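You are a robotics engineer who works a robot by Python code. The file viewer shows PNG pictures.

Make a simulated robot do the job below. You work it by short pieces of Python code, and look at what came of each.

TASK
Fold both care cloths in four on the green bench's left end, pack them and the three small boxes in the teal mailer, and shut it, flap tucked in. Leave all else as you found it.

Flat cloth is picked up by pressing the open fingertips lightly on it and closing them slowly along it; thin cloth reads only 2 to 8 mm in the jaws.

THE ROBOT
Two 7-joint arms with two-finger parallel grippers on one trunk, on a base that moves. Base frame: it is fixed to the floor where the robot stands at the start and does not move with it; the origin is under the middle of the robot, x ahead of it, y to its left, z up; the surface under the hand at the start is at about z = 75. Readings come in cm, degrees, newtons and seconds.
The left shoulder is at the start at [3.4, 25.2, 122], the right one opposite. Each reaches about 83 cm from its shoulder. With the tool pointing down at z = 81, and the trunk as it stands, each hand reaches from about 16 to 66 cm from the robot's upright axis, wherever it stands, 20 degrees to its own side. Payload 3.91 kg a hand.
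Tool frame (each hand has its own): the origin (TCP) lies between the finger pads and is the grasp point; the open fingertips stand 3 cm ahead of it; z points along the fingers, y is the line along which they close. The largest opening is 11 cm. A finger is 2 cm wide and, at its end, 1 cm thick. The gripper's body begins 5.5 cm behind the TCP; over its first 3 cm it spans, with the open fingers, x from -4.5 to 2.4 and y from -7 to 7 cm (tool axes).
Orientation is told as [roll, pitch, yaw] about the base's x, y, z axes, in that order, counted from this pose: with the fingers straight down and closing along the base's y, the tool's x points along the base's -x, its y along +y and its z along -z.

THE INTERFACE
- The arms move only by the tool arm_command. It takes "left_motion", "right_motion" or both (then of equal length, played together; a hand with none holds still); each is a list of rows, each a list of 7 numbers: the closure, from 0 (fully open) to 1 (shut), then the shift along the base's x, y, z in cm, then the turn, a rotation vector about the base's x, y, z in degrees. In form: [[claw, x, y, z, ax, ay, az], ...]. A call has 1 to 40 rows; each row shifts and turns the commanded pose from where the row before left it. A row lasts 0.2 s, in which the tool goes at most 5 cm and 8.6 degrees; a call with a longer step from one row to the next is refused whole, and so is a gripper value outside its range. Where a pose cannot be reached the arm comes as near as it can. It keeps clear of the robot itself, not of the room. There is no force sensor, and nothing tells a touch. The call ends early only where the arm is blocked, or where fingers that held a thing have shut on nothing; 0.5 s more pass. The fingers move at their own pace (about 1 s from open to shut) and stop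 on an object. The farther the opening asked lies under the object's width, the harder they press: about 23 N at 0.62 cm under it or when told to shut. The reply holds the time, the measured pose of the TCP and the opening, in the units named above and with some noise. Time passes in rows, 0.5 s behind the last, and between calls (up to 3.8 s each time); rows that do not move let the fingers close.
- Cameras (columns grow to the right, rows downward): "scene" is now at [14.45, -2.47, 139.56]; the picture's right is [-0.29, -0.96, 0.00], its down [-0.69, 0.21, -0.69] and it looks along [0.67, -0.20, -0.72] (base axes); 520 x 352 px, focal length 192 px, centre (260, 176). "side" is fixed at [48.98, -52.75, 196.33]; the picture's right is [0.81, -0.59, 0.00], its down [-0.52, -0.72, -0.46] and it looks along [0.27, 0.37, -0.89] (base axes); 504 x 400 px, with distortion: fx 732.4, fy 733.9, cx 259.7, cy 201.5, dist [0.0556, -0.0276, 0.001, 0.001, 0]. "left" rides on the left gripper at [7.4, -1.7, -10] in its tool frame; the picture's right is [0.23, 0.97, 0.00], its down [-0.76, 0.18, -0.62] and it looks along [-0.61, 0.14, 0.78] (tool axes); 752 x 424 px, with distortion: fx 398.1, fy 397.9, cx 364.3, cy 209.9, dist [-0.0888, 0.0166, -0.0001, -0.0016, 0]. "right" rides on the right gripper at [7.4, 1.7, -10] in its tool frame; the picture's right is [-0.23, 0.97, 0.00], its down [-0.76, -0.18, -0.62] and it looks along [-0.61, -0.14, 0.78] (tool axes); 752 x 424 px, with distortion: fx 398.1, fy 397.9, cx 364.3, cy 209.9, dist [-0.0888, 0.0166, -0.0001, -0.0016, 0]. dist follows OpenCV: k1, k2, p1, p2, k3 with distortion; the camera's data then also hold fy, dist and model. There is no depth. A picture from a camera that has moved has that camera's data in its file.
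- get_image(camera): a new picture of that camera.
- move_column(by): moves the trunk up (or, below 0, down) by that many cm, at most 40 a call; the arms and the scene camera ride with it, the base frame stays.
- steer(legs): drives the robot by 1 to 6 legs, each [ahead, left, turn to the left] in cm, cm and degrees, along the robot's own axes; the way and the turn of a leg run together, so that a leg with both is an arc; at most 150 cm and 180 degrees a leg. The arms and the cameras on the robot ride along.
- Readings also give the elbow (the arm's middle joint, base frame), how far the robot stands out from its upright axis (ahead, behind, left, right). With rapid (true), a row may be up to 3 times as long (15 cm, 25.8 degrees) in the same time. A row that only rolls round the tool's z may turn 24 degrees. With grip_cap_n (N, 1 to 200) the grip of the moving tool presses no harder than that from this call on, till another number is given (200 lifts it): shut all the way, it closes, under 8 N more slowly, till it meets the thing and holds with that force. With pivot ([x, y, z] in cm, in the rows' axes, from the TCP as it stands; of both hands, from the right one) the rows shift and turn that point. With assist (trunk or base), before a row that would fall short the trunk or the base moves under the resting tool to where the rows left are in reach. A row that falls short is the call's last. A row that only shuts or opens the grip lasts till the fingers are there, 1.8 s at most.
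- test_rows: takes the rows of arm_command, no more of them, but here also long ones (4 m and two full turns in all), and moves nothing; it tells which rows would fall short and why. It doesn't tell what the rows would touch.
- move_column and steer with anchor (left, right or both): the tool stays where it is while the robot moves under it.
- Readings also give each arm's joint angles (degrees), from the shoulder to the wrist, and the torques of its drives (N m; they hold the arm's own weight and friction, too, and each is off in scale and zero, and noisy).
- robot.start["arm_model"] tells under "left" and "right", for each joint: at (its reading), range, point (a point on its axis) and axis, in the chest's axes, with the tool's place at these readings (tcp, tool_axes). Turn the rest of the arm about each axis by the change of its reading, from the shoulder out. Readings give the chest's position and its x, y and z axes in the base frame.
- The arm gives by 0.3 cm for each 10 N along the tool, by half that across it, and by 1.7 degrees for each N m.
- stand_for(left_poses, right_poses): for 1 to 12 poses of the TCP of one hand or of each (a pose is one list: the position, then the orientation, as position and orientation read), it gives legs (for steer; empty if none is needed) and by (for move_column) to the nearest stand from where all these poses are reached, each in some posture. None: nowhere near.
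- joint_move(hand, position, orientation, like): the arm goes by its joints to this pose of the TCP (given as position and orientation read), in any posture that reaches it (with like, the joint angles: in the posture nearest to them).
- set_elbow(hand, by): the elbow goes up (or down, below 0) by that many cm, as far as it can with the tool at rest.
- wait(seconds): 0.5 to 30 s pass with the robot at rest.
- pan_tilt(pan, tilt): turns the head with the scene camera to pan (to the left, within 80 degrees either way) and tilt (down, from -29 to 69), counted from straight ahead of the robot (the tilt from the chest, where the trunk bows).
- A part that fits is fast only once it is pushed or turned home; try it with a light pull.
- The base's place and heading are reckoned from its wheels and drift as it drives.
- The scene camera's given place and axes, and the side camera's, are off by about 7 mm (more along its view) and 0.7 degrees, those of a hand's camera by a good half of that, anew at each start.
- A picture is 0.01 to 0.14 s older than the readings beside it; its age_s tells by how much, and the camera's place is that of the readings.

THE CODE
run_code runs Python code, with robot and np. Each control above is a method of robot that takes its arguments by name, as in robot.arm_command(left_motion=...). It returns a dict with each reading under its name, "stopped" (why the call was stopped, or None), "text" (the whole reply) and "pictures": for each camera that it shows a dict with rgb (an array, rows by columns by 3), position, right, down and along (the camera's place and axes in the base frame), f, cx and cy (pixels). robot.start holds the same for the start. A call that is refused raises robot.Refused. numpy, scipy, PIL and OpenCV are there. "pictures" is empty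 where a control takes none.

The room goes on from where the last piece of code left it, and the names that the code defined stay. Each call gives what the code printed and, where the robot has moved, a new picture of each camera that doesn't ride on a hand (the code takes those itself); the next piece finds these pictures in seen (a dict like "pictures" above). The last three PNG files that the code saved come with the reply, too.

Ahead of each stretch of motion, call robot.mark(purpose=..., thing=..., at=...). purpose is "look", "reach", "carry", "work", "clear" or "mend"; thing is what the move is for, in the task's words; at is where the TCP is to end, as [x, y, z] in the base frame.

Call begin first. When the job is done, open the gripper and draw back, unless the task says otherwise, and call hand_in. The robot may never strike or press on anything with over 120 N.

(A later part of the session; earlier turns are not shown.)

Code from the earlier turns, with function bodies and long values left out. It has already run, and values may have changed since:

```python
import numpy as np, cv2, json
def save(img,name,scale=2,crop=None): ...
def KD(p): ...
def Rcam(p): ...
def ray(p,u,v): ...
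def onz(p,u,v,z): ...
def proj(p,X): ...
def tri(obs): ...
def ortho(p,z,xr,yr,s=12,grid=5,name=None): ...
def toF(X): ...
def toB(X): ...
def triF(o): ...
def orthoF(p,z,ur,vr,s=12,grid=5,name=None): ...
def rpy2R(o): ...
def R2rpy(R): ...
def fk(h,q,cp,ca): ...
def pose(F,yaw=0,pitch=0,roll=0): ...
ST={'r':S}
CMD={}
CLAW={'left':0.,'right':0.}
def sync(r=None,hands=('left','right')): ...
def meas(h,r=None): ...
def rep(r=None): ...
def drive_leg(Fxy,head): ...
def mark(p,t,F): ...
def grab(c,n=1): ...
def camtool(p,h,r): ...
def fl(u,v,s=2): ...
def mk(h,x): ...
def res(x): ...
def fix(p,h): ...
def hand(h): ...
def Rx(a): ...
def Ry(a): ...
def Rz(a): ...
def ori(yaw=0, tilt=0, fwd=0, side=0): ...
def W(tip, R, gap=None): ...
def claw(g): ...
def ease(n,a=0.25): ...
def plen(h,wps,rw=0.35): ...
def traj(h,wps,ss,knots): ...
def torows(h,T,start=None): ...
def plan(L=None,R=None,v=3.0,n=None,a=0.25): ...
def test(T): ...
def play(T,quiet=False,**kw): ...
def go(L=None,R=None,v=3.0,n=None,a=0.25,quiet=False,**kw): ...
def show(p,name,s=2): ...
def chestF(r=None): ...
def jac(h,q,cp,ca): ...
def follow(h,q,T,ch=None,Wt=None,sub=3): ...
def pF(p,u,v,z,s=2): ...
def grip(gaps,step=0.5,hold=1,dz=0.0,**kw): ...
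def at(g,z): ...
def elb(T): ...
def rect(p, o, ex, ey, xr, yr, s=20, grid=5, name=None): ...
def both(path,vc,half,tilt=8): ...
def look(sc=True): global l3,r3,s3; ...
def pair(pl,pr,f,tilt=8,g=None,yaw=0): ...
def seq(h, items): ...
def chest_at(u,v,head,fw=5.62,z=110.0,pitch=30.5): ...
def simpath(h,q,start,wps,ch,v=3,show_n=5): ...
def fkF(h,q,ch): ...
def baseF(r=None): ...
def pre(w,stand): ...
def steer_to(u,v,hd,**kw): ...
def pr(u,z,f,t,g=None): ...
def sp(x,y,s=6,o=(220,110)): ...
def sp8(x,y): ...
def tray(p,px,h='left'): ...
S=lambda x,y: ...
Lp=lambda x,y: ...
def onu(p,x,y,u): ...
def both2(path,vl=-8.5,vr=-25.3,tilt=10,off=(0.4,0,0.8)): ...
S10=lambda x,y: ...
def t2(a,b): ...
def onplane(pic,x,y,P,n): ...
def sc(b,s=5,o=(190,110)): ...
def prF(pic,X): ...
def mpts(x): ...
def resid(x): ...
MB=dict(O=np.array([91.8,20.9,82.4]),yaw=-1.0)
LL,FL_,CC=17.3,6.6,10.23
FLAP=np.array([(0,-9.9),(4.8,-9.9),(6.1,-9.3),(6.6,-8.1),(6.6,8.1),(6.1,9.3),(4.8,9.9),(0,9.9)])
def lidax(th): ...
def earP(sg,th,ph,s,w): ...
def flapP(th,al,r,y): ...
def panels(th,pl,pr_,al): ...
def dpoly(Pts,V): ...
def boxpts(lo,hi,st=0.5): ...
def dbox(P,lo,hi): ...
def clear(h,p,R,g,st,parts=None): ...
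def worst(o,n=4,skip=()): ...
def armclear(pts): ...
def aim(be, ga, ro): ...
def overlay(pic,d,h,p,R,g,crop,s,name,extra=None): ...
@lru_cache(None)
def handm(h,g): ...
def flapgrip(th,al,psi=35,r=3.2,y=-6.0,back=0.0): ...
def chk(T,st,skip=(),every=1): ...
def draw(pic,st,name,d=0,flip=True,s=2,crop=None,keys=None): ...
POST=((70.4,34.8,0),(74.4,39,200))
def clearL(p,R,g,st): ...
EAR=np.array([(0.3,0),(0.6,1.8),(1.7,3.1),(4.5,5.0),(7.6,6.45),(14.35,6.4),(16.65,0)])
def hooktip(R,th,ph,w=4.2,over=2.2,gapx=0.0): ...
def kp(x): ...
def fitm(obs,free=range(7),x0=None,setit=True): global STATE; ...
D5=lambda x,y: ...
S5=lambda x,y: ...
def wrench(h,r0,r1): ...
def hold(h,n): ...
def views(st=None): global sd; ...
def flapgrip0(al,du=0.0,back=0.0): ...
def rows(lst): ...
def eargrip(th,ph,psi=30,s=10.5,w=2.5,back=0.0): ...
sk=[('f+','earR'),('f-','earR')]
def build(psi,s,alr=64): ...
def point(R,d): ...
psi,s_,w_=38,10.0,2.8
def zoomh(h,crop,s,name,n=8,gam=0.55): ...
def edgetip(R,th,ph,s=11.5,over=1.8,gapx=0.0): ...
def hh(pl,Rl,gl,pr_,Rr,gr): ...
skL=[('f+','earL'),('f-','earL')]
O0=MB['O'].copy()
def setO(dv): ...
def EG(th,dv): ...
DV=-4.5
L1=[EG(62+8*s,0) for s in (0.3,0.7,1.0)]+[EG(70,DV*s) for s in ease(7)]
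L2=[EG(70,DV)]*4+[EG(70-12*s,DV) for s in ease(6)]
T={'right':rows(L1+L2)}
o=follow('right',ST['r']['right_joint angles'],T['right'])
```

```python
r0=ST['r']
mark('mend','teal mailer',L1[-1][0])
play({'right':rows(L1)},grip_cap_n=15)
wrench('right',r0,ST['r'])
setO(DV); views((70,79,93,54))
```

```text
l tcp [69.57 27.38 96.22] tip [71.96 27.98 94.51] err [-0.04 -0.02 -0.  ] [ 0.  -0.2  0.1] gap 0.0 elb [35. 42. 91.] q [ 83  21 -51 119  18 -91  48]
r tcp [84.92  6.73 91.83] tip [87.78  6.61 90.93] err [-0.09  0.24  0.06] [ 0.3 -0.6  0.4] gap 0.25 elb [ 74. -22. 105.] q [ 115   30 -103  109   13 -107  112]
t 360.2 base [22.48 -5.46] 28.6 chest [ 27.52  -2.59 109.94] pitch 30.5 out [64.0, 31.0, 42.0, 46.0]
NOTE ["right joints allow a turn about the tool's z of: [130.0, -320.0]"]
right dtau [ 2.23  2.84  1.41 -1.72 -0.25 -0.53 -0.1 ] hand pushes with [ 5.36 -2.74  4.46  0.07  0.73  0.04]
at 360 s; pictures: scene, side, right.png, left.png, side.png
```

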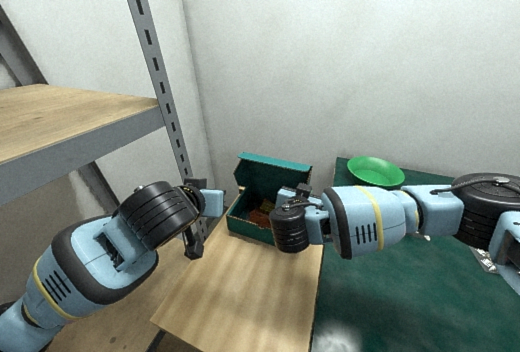

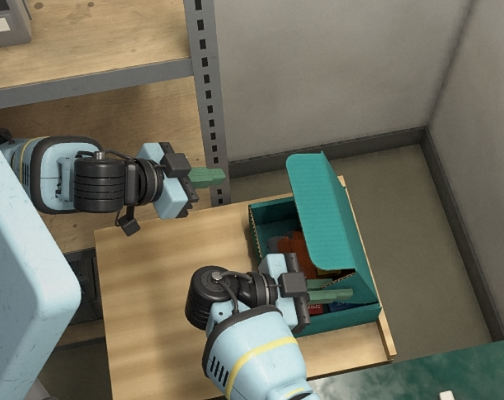

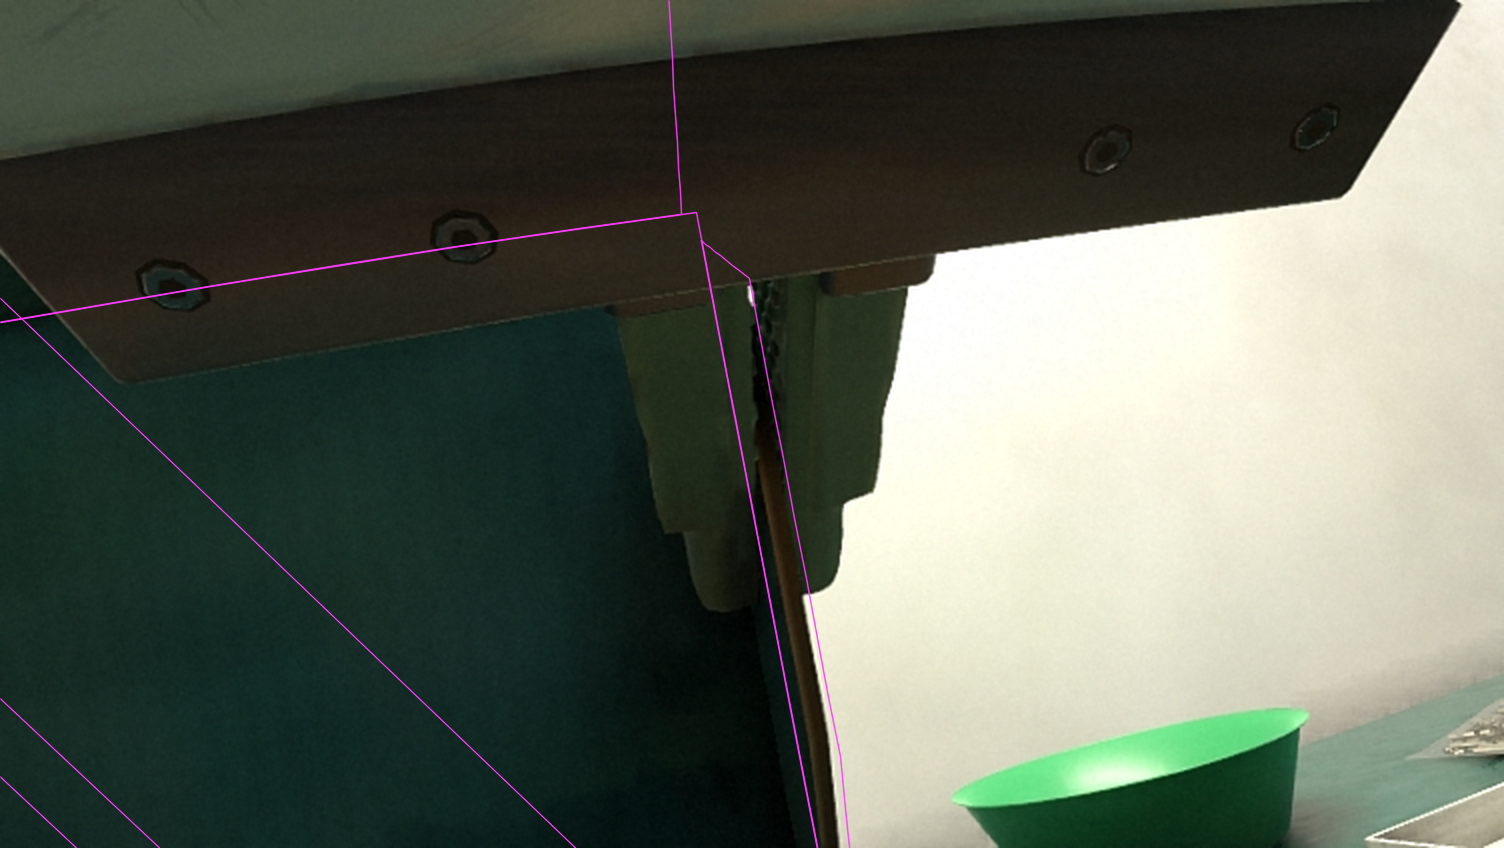

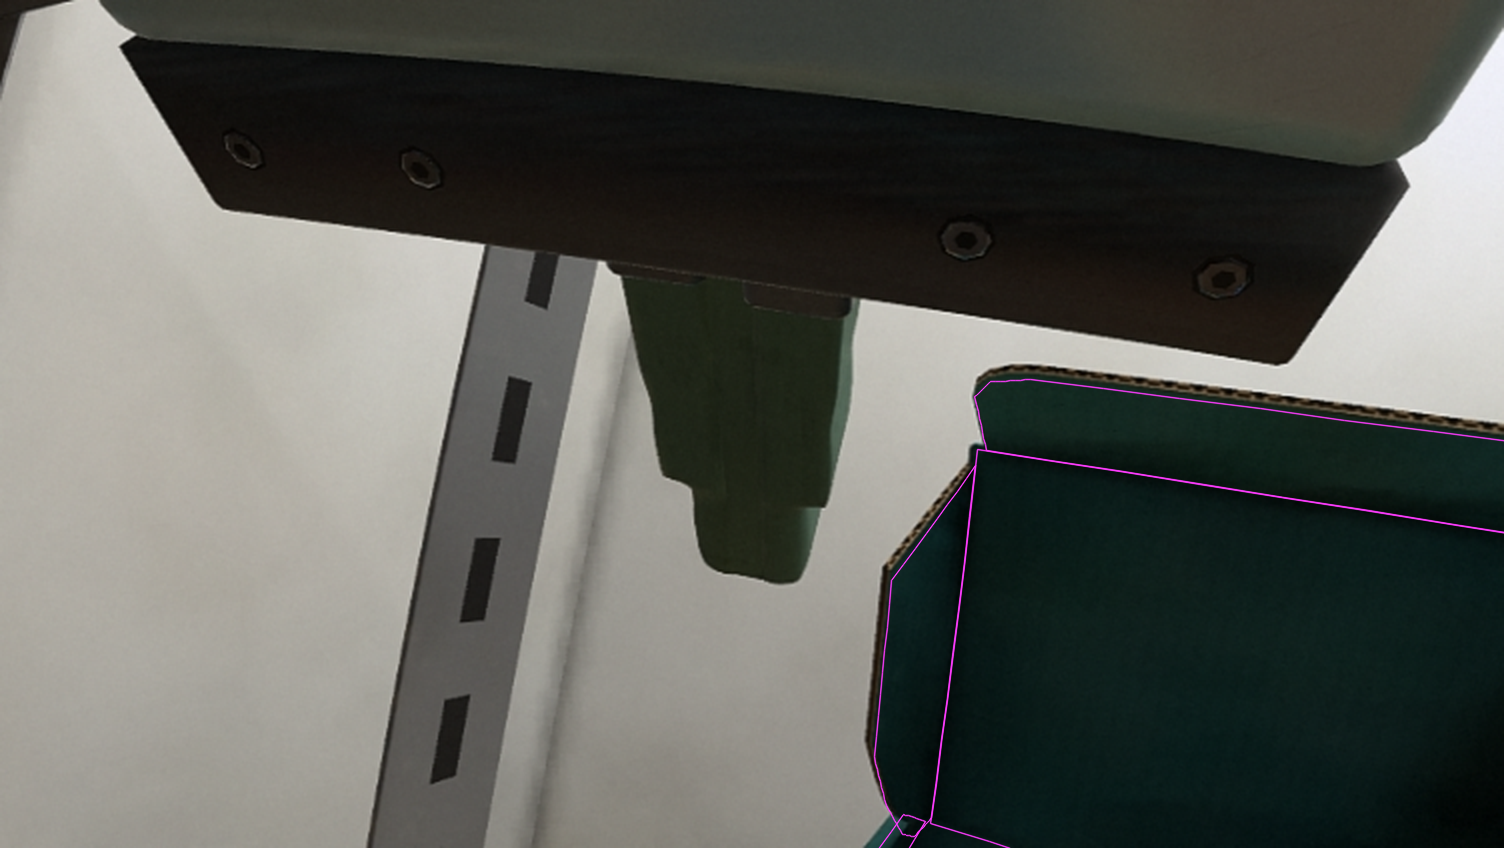

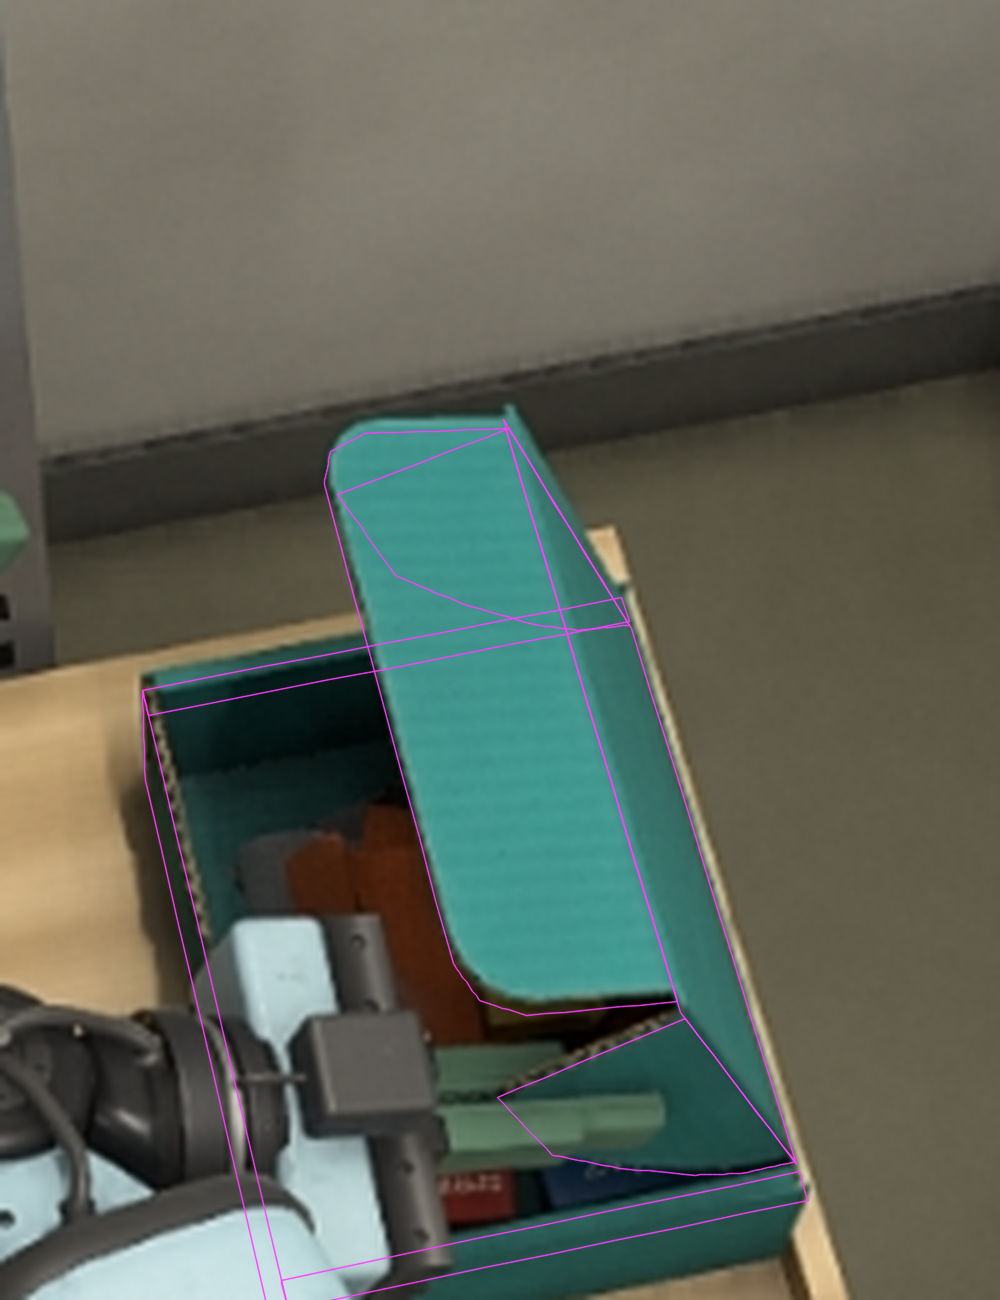

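```python
x=fitm([('l','EtL',(887,568)),('l','EkL',(869,740)),('l','EcL',(970,465)),('l','LtL',(974,446)),('d','LtL',D5(511,406)),('d','LtR',D5(685,1000)),('d','EtR',D5(500,1088))],free=[1,3,4],x0=[94.02,16.6,-0.43,71,79,93,54])
```

```text
u,v,yaw,lid,earL,earR,flap [94.  16.6 -0.4 70.9 78.3 93.  54. ] rms 0.65
at 360 s; pictures: none, as the robot has not moved
```

```python
OS=MB['O'].copy(); print(OS)
def setS(): MB['O']=OS.copy()
RL=aim(17,19,0)
t1,_=edgetip(RL,70.9,78.3,11.5,-1.5,0.9); t2,_=edgetip(RL,70.9,78.3,11.5,1.8,0.7)
T=plan(L=[W(t1,RL,0),W(t2,RL,0)],v=2.2)
print(t1,t2,len(T['left']))
for p,R,c in T['left']: print((p+3*R[:,2]).round(1),worst(clearL(p,R,0.1,(70.9,78.3,93,54)),3),hh(p,R,0.1,*CMD['right'],0.3))
chk(T,(70.9,78.3,93,54),skL); test(T)
o=follow('left',ST['r']['left_joint angles'],T['left']); orr=follow('right',ST['r']['right_joint angles'],hold('right',1))
print(o[-1][1][5],orr[-1][1][5])
```

```text
[94.02 16.63 82.4 ]
[82.   29.52 90.54] [85.06 30.37 89.6 ] 9
[72.6 28.  94.2] [(('body', 'post'), 5.5), (('f+', 'post'), 5.6), (('f-', 'post'), 6.7)] 11.3
[74.  28.2 93.6] [(('body', 'post'), 4.7), (('f+', 'post'), 5.5), (('f-', 'post'), 6.5)] 10.8
[75.8 28.4 92.8] [(('body', 'post'), 3.7), (('f+', 'post'), 5.5), (('f-', 'earL'), 6.6)] 10.4
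[77.6 28.7 92.1] [(('body', 'post'), 3.0), (('f-', 'earL'), 4.8), (('f+', 'earL'), 5.1)] 9.8
[79.4 29.  91.4] [(('body', 'post'), 2.8), (('f-', 'earL'), 3.1), (('f+', 'earL'), 3.5)] 9.2
[81.2 29.4 90.8] [(('f-', 'earL'), 1.6), (('f+', 'earL'), 2.4), (('body', 'post'), 2.7)] 8.8
[83.  29.8 90.2] [(('f-', 'earL'), 0.7), (('f+', 'earL'), 1.8), (('body', 'post'), 2.4)] 8.5
[84.4 30.2 89.8] [(('f-', 'earL'), 0.6), (('f+', 'earL'), 1.7), (('body', 'post'), 2.3)] 8.7
[85.1 30.4 89.6] [(('f-', 'earL'), 0.4), (('f+', 'earL'), 1.7), (('body', 'post'), 2.3)] 8.8
left n 9 hand [((('body', 'post'), 2.3), 7), ((('body', 'post'), 2.3), 8), ((('body', 'post'), 2.4), 6)] arm post/beam [7.4 5. ] ik err 0.0
   0 elb [35. 41. 91.] wr [ 55.  24. 106.] q [ 83.  21. -52. 118.  17. -89.  48.]
   2 elb [35. 40. 90.] wr [ 57.  23. 103.] q [ 81.  19. -55. 112.   8. -81.  50.]
   4 elb [36. 39. 89.] wr [ 60.  23. 100.] q [ 80.  17. -57. 104.  -2. -71.  54.]
   6 elb [37. 37. 89.] wr [63. 23. 97.] q [ 80.  13. -58.  94.  -9. -63.  57.]
   8 elb [38. 37. 89.] wr [65. 24. 96.] q [ 81.  11. -58.  88.  -9. -59.  58.]
test 9 rows: every row is in reach
[65.17 23.52 96.04] [66.97  7.42 97.64]
at 360 s; pictures: scene, side
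```

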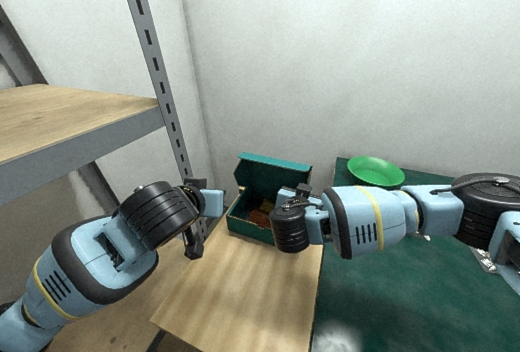

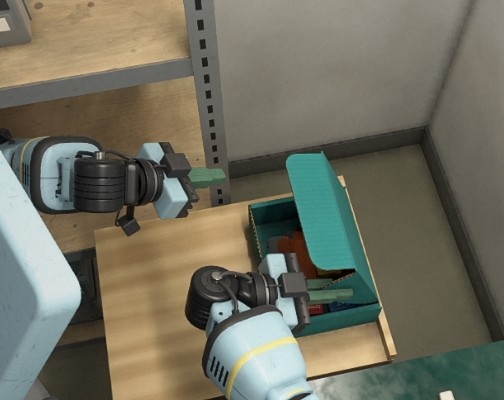

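```python
r0=ST['r']
mark('reach','left ear of the mailer lid',t2)
t3,_=edgetip(RL,70.9,86,11.5,1.8,0.0); t4,_=edgetip(RL,70.9,94,11.5,1.8,0.0)
play(T,quiet=True)
if not ST['r']['stopped']:
    mark('work','left ear of the mailer lid',t4)
    play({'left':rows([((t2+t3)/2,RL,1.0),(t3,RL,1.0),((t3+2*t4)/3,RL,1.0),(t4,RL,1.0)])})
wrench('right',r0,ST['r'])
views((70.9,94,93,54))
```

```text
NOTE ["left joints allow a turn about the tool's z of: [310.0, -110.0]"]
l tcp [82.43 27.07 90.5 ] tip [85.15 27.99 89.62] err [-0.04  0.03 -0.02] [-0.   0.  -0.2] gap 0.0 elb [39. 35. 89.] q [ 80   9 -58  89 -11 -61  58]
r tcp [84.93  6.71 91.84] tip [87.79  6.59 90.94] err [-0.08  0.22  0.07] [ 0.3 -0.5  0.4] gap 0.25 elb [ 74. -22. 105.] q [ 114   30 -103  109   13 -107  112]
t 363.6 base [22.48 -5.46] 28.6 chest [ 27.54  -2.62 110.02] pitch 30.5 out [72.0, 30.0, 35.0, 46.0]
NOTE ["left joints allow a turn about the tool's z of: [310.0, -100.0]"]
right dtau [ 0.05 -0.26 -0.12  0.02 -0.07  0.08  0.03] hand pushes with [ 0.03  0.58 -0.31 -0.03 -0.14  0.01]
at 364 s; pictures: scene, side, right.png, left.png, side.png
```

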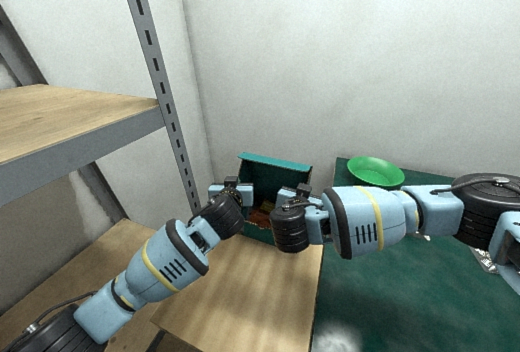

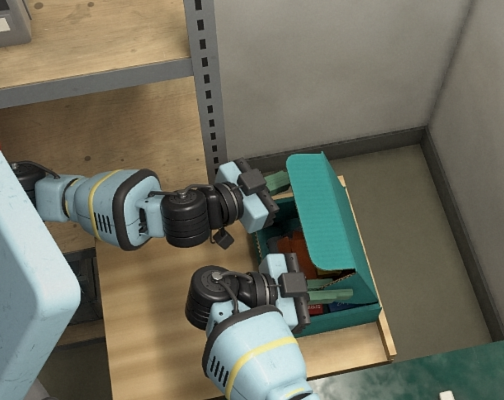

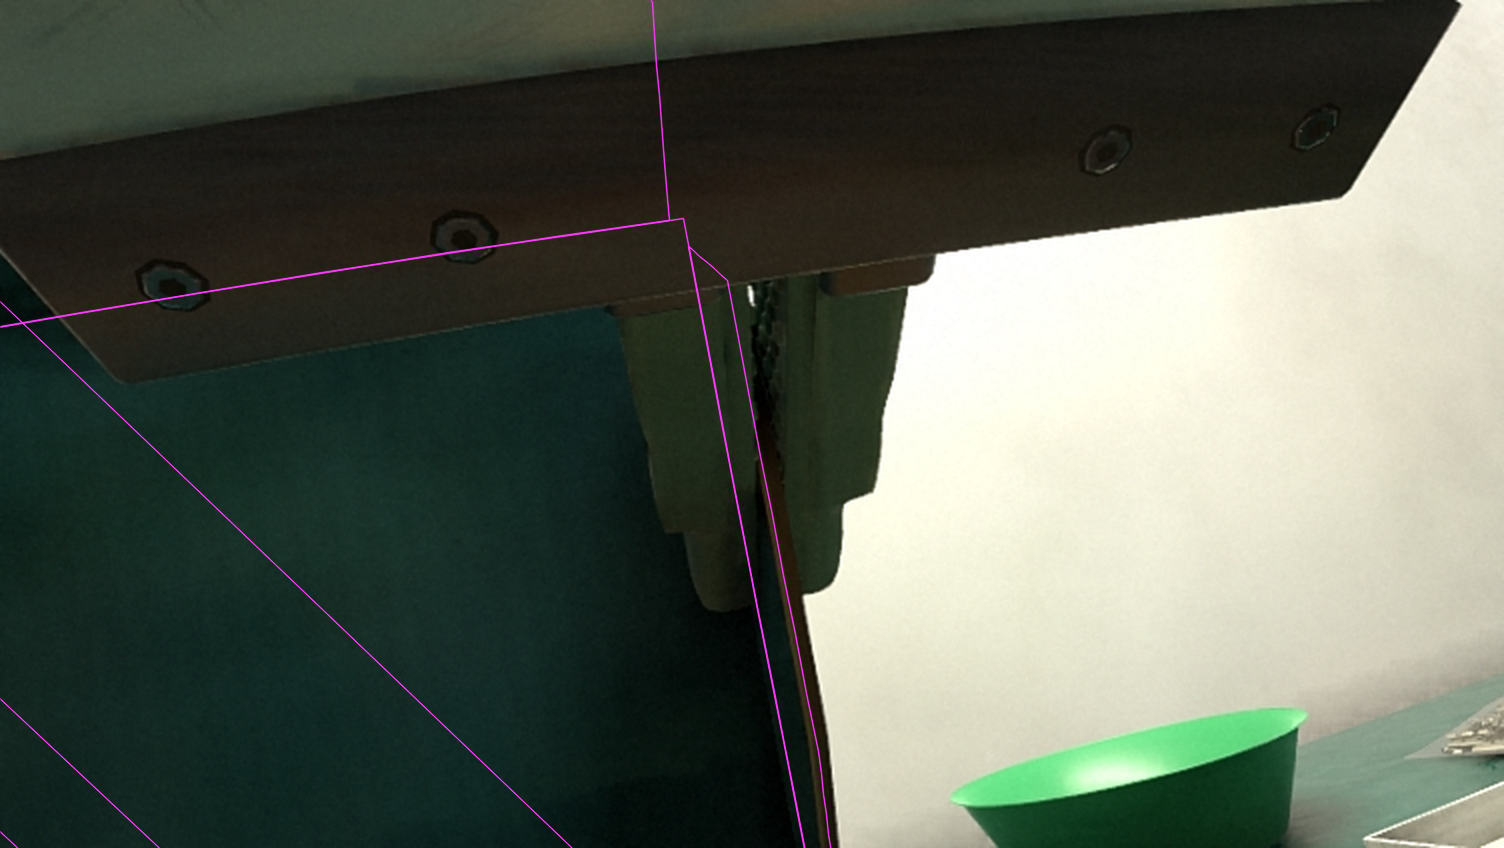

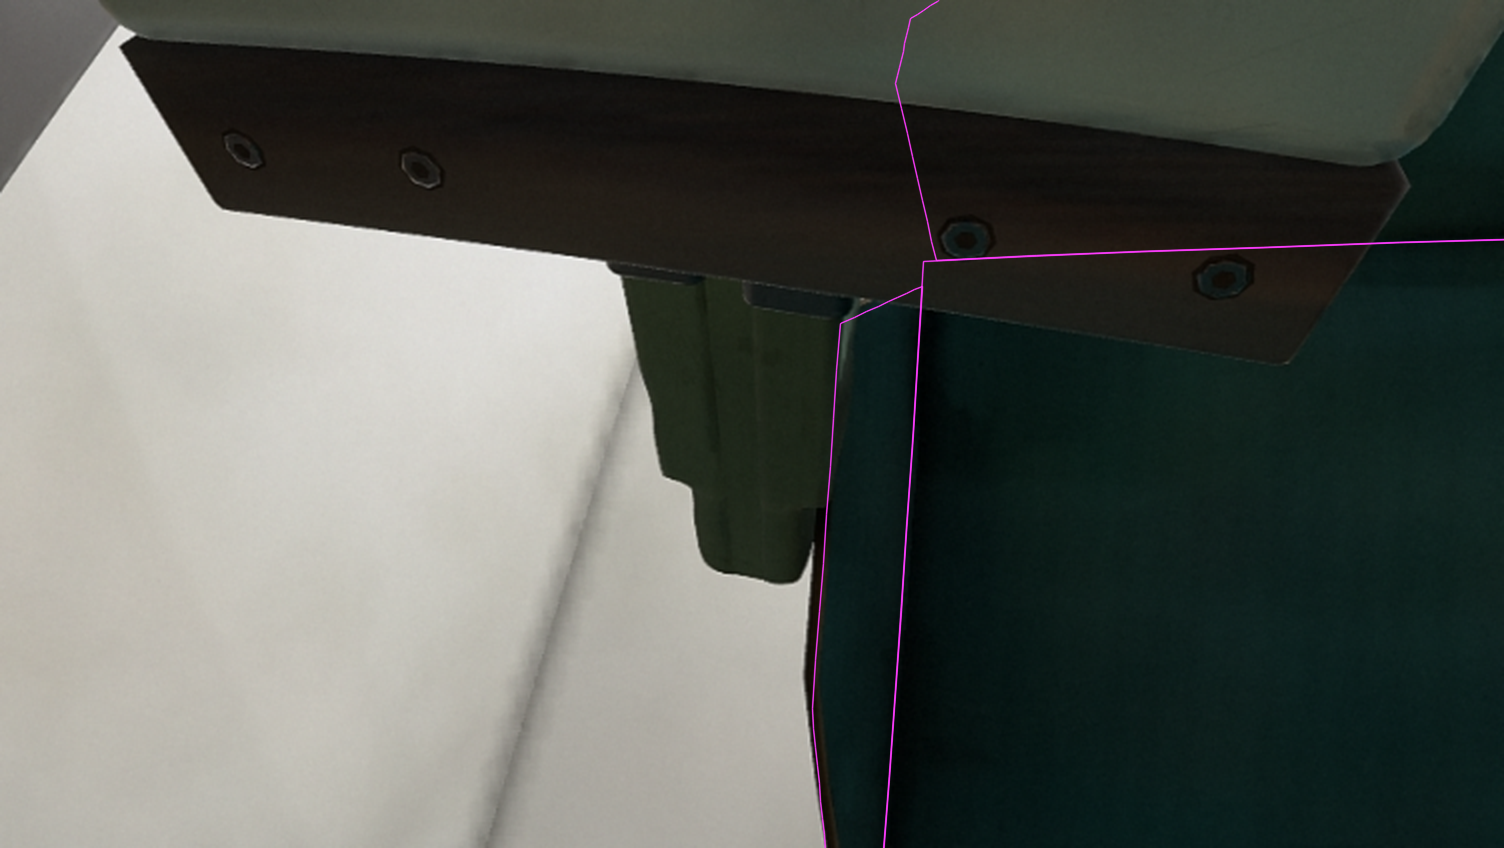

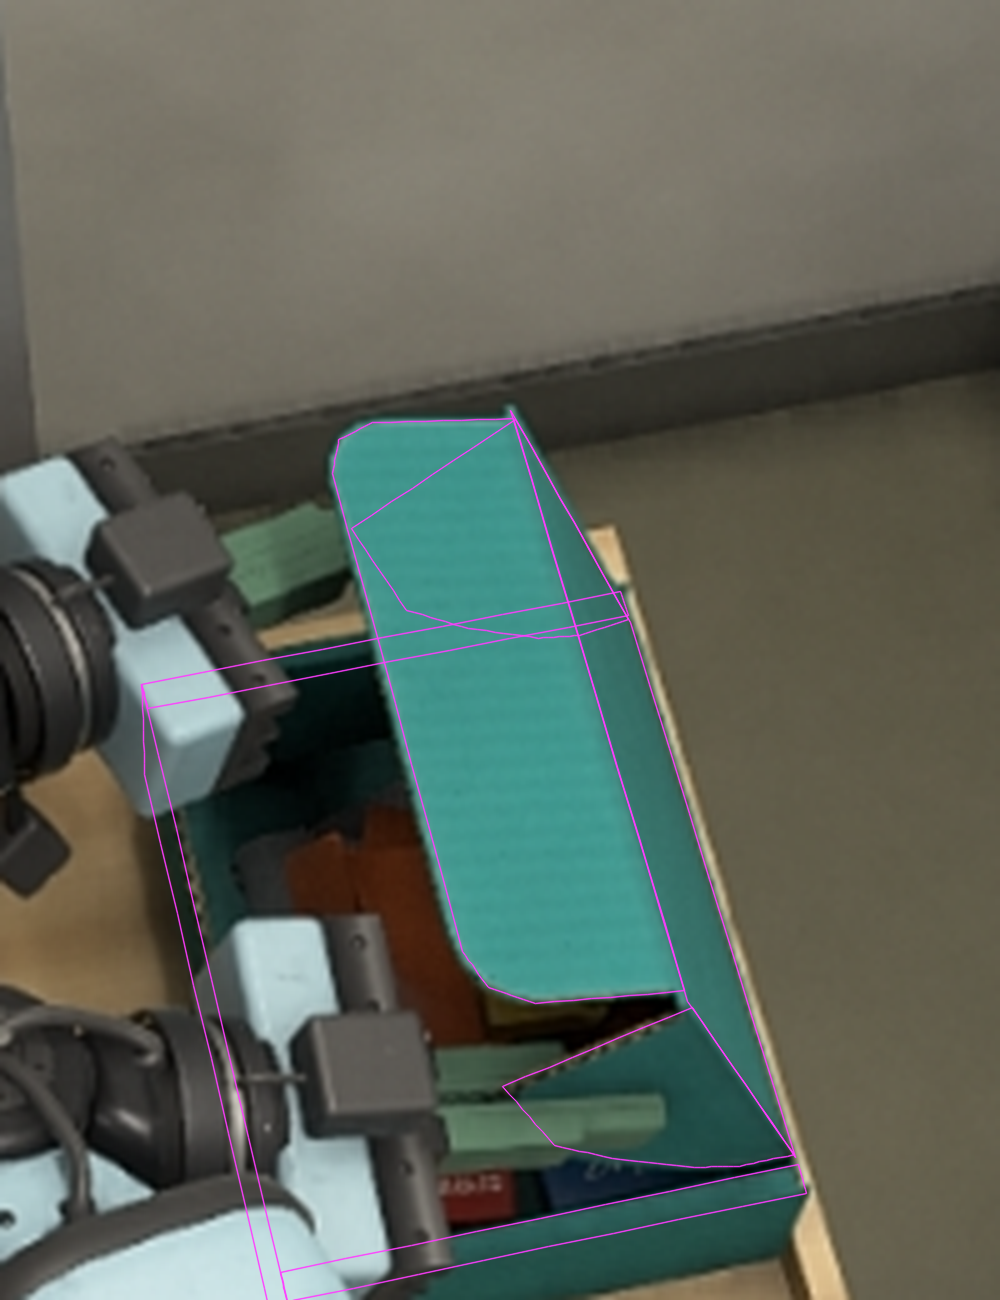

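```python
ths=[70-13*s for s in ease(7)]
TR=[EG(th,DV) for th in ths]; setS()
TL=[(edgetip(RL,th+0.9,95,11.5,1.8,0)[0],RL,1.0) for th in ths]
T={'left':rows(TL),'right':rows(TR)}
for i,th in enumerate(ths):
    pl,Rl,_=T['left'][i]; pr_,Rr,_=T['right'][i]
    print(round(th,1),worst(clearL(pl,Rl,0.1,(th+.9,95,93,54)),3,skL),worst(clear('right',pr_,Rr,0.3,(th+.9,95,93,54)),3,sk),hh(pl,Rl,0.1,pr_,Rr,0.3))
test(T)
o=follow('left',ST['r']['left_joint angles'],T['left']); orr=follow('right',ST['r']['right_joint angles'],T['right'])
print(o[-1][1][5],orr[-1][1][5],orr[-1][0].round(0))
```

```text
69.1 [(('body', 'flap'), 3.9), (('f-', 'lid'), 4.5), (('cam', 'front'), 4.6)] [(('f+', 'lid'), 2.2), (('f-', 'lid'), 2.3), (('body', 'flap'), 2.7)] 6.3
67.0 [(('body', 'flap'), 3.6), (('f-', 'lid'), 4.5), (('cam', 'front'), 4.5)] [(('f+', 'lid'), 2.2), (('f-', 'lid'), 2.3), (('body', 'flap'), 2.7)] 6.3
64.7 [(('body', 'flap'), 3.4), (('body', 'post'), 4.4), (('cam', 'front'), 4.5)] [(('f+', 'lid'), 2.2), (('f-', 'lid'), 2.3), (('body', 'flap'), 2.7)] 6.3
62.3 [(('body', 'flap'), 3.1), (('body', 'post'), 4.4), (('cam', 'front'), 4.5)] [(('f+', 'lid'), 2.2), (('f-', 'lid'), 2.3), (('body', 'flap'), 2.7)] 6.3
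60.0 [(('body', 'flap'), 2.9), (('body', 'post'), 4.3), (('cam', 'front'), 4.5)] [(('f+', 'lid'), 2.2), (('f-', 'lid'), 2.3), (('cam', 'front'), 2.7)] 6.3
57.9 [(('body', 'flap'), 2.7), (('body', 'post'), 4.3), (('body', 'earL'), 4.6)] [(('f+', 'lid'), 2.2), (('f-', 'lid'), 2.3), (('cam', 'front'), 2.6)] 6.4
57.0 [(('body', 'flap'), 2.6), (('body', 'post'), 4.3), (('f+', 'wallL'), 4.4)] [(('f+', 'lid'), 2.2), (('f-', 'lid'), 2.3), (('cam', 'front'), 2.5)] 6.4
test 7 rows: every row is in reach
[63.51 21.06 93.5 ] [64.23  7.44 91.19] [ 111.   25. -111.  107.   -0. -114.  117.]
at 364 s; pictures: scene, side
```

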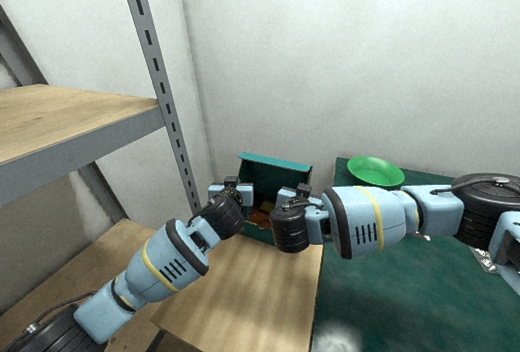

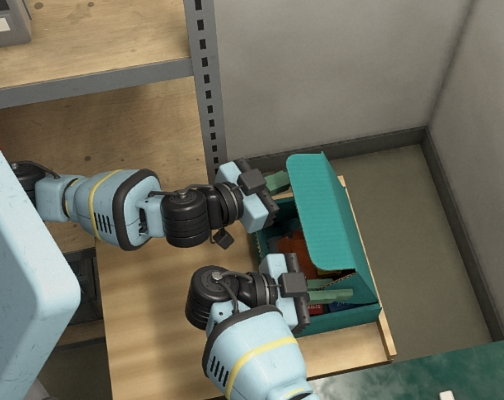

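```python
r0=ST['r']
mark('work','mailer lid',TR[-1][0])
play({h:T[h][:4] for h in T})
e=meas('right')[0]-CMD['right'][0]; wrench('right',r0,ST['r'])
if not ST['r']['stopped'] and e[2]<0.2:
    play({h:T[h][4:] for h in T}); wrench('right',r0,ST['r'])
setS(); views((57.9,95,93,54))
```

```text
l tcp [81.32 26.94 89.08] tip [84.04 27.87 88.2 ] err [-0.04 -0.02  0.02] [-0.  -0.  -0.2] gap 0.0 elb [38. 36. 88.] q [ 78  10 -59  91 -12 -61  59]
r tcp [83.76  6.65 90.59] tip [86.72  6.53 90.08] err [-0.08  0.16  0.09] [ 0.1 -0.5  0.3] gap 0.25 elb [ 74. -20. 104.] q [ 114   27 -109  109    6 -111  116]
t 364.7 base [22.48 -5.46] 28.6 chest [ 27.56  -2.61 109.87] pitch 30.6 out [70.0, 31.0, 36.0, 45.0]
NOTE ["left joints allow a turn about the tool's z of: [310.0, -110.0]", "right joints allow a turn about the tool's z of: [120.0, -320.0]"]
right dtau [ 0.41  0.21  0.35  0.39  0.12  0.35 -0.02] hand pushes with [ 0.43 -1.28  1.62  0.08  0.51  0.47]
l tcp [80.69 27.02 87.95] tip [83.4  27.95 87.07] err [-0.    0.03  0.02] [ 0.  -0.  -0.1] gap 0.0 elb [37. 36. 87.] q [ 77  11 -60  91 -14 -61  61]
r tcp [83.08  6.66 89.63] tip [86.07  6.54 89.4 ] err [-0.05  0.16  0.1 ] [ 0.1 -0.6  0.4] gap 0.25 elb [ 74. -19. 103.] q [ 112   25 -112  107    0 -114  118]
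t 366.0 base [22.48 -5.46] 28.6 chest [ 27.52  -2.61 109.97] pitch 30.5 out [70.0, 31.0, 36.0, 44.0]
NOTE ["left joints allow a turn about the tool's z of: [310.0, -110.0]", "right joints allow a turn about the tool's z of: [120.0, -320.0]"]
right dtau [ 0.05 -0.3  -0.29  0.32  0.15  0.23  0.01] hand pushes with [-0.25 -0.14  0.16 -0.11  0.07  0.25]
at 366 s; pictures: scene, side, right.png, left.png, side.png
```

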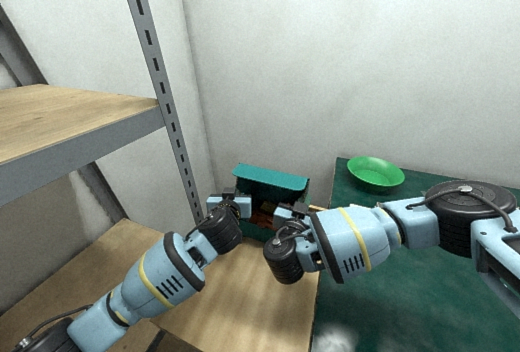

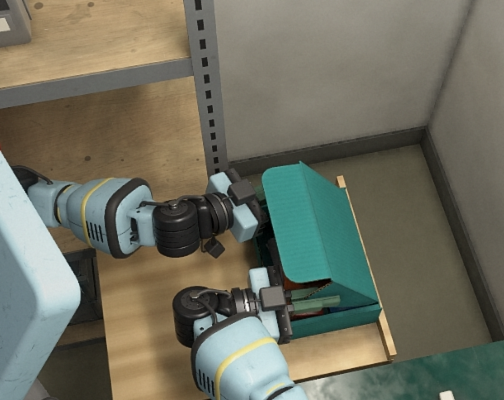

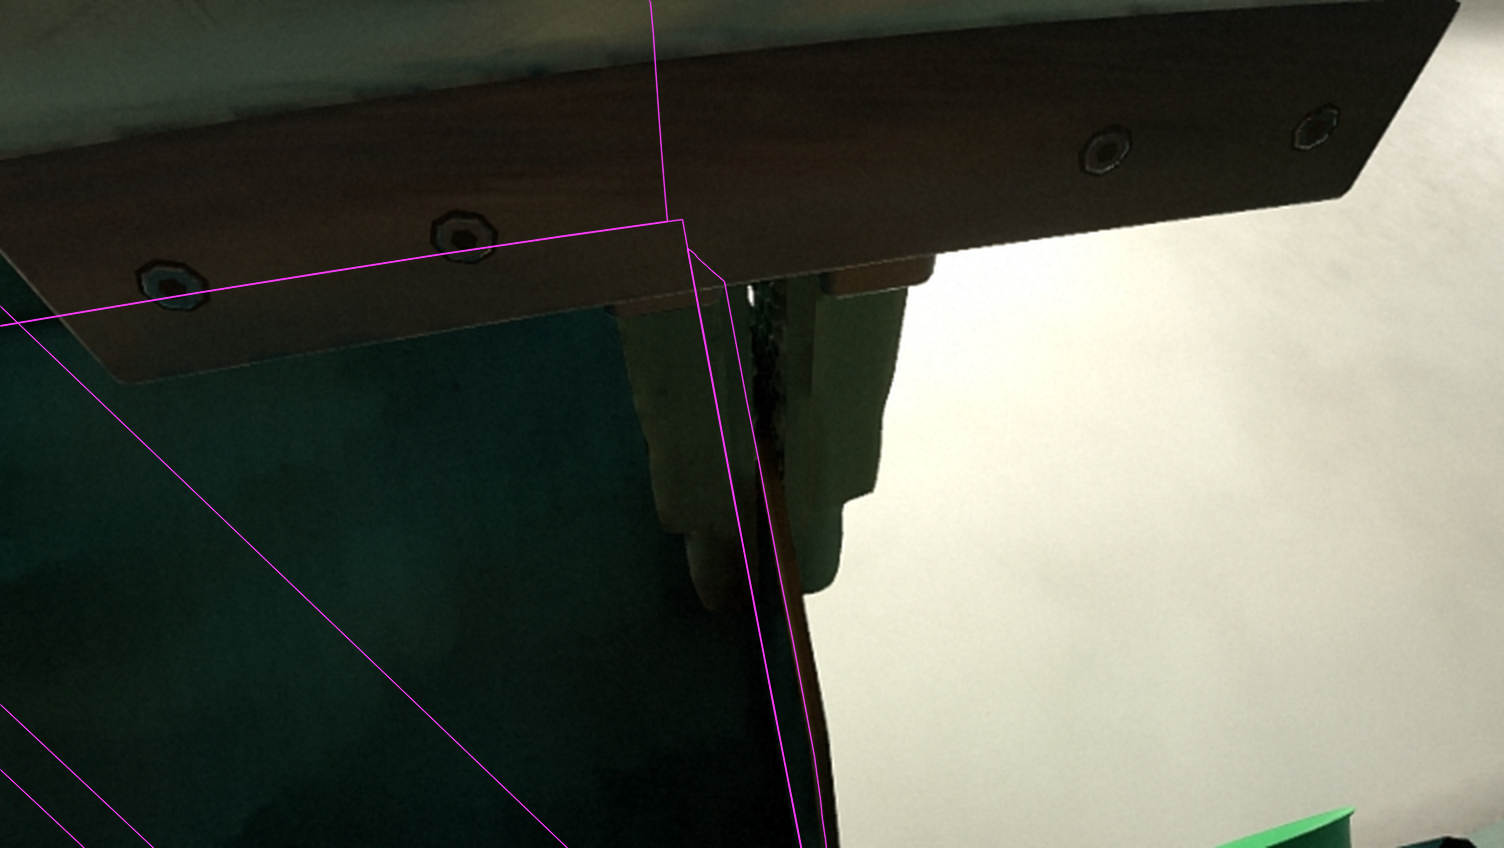

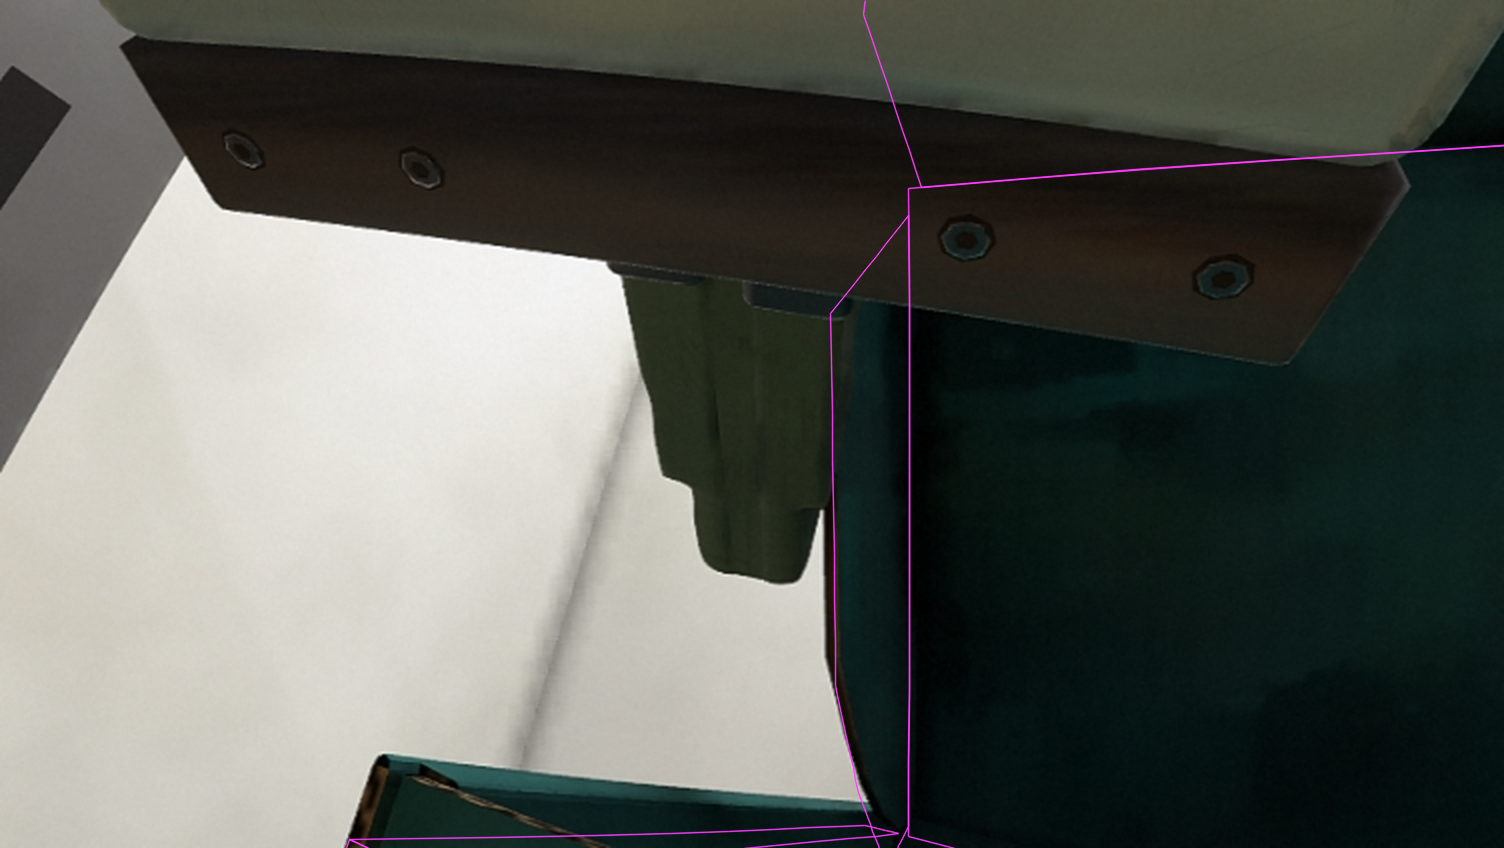

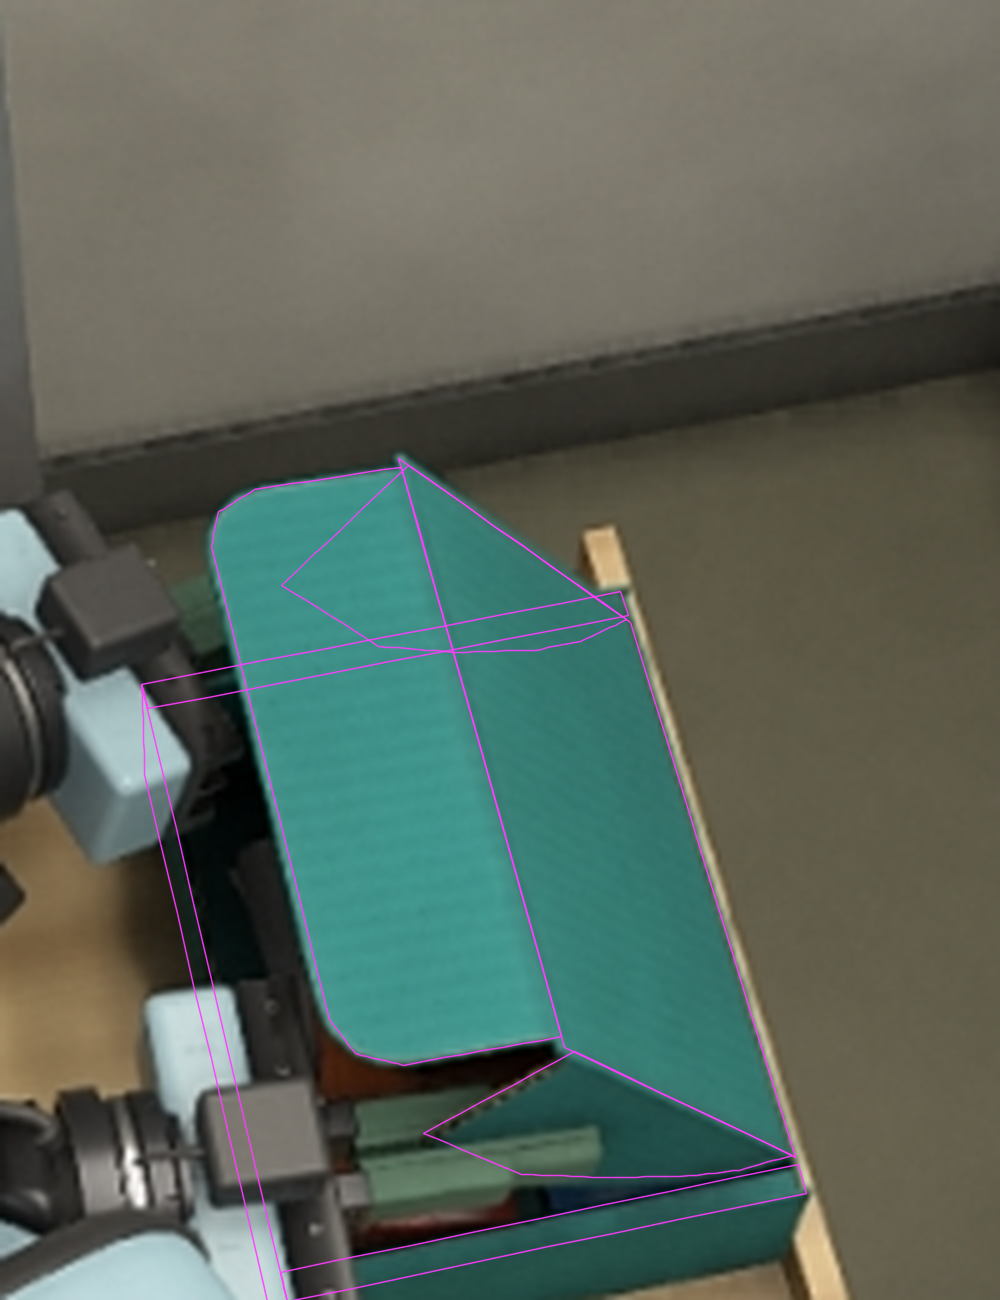

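```python
p=zoomh('left',(300,560,1100,848),4,'z.png')
s=grab('scene',6); save(s['rgb'],'zs.png',8,(200,150,330,250))
```

```text
at 366 s; pictures: z.png, zs.png
```

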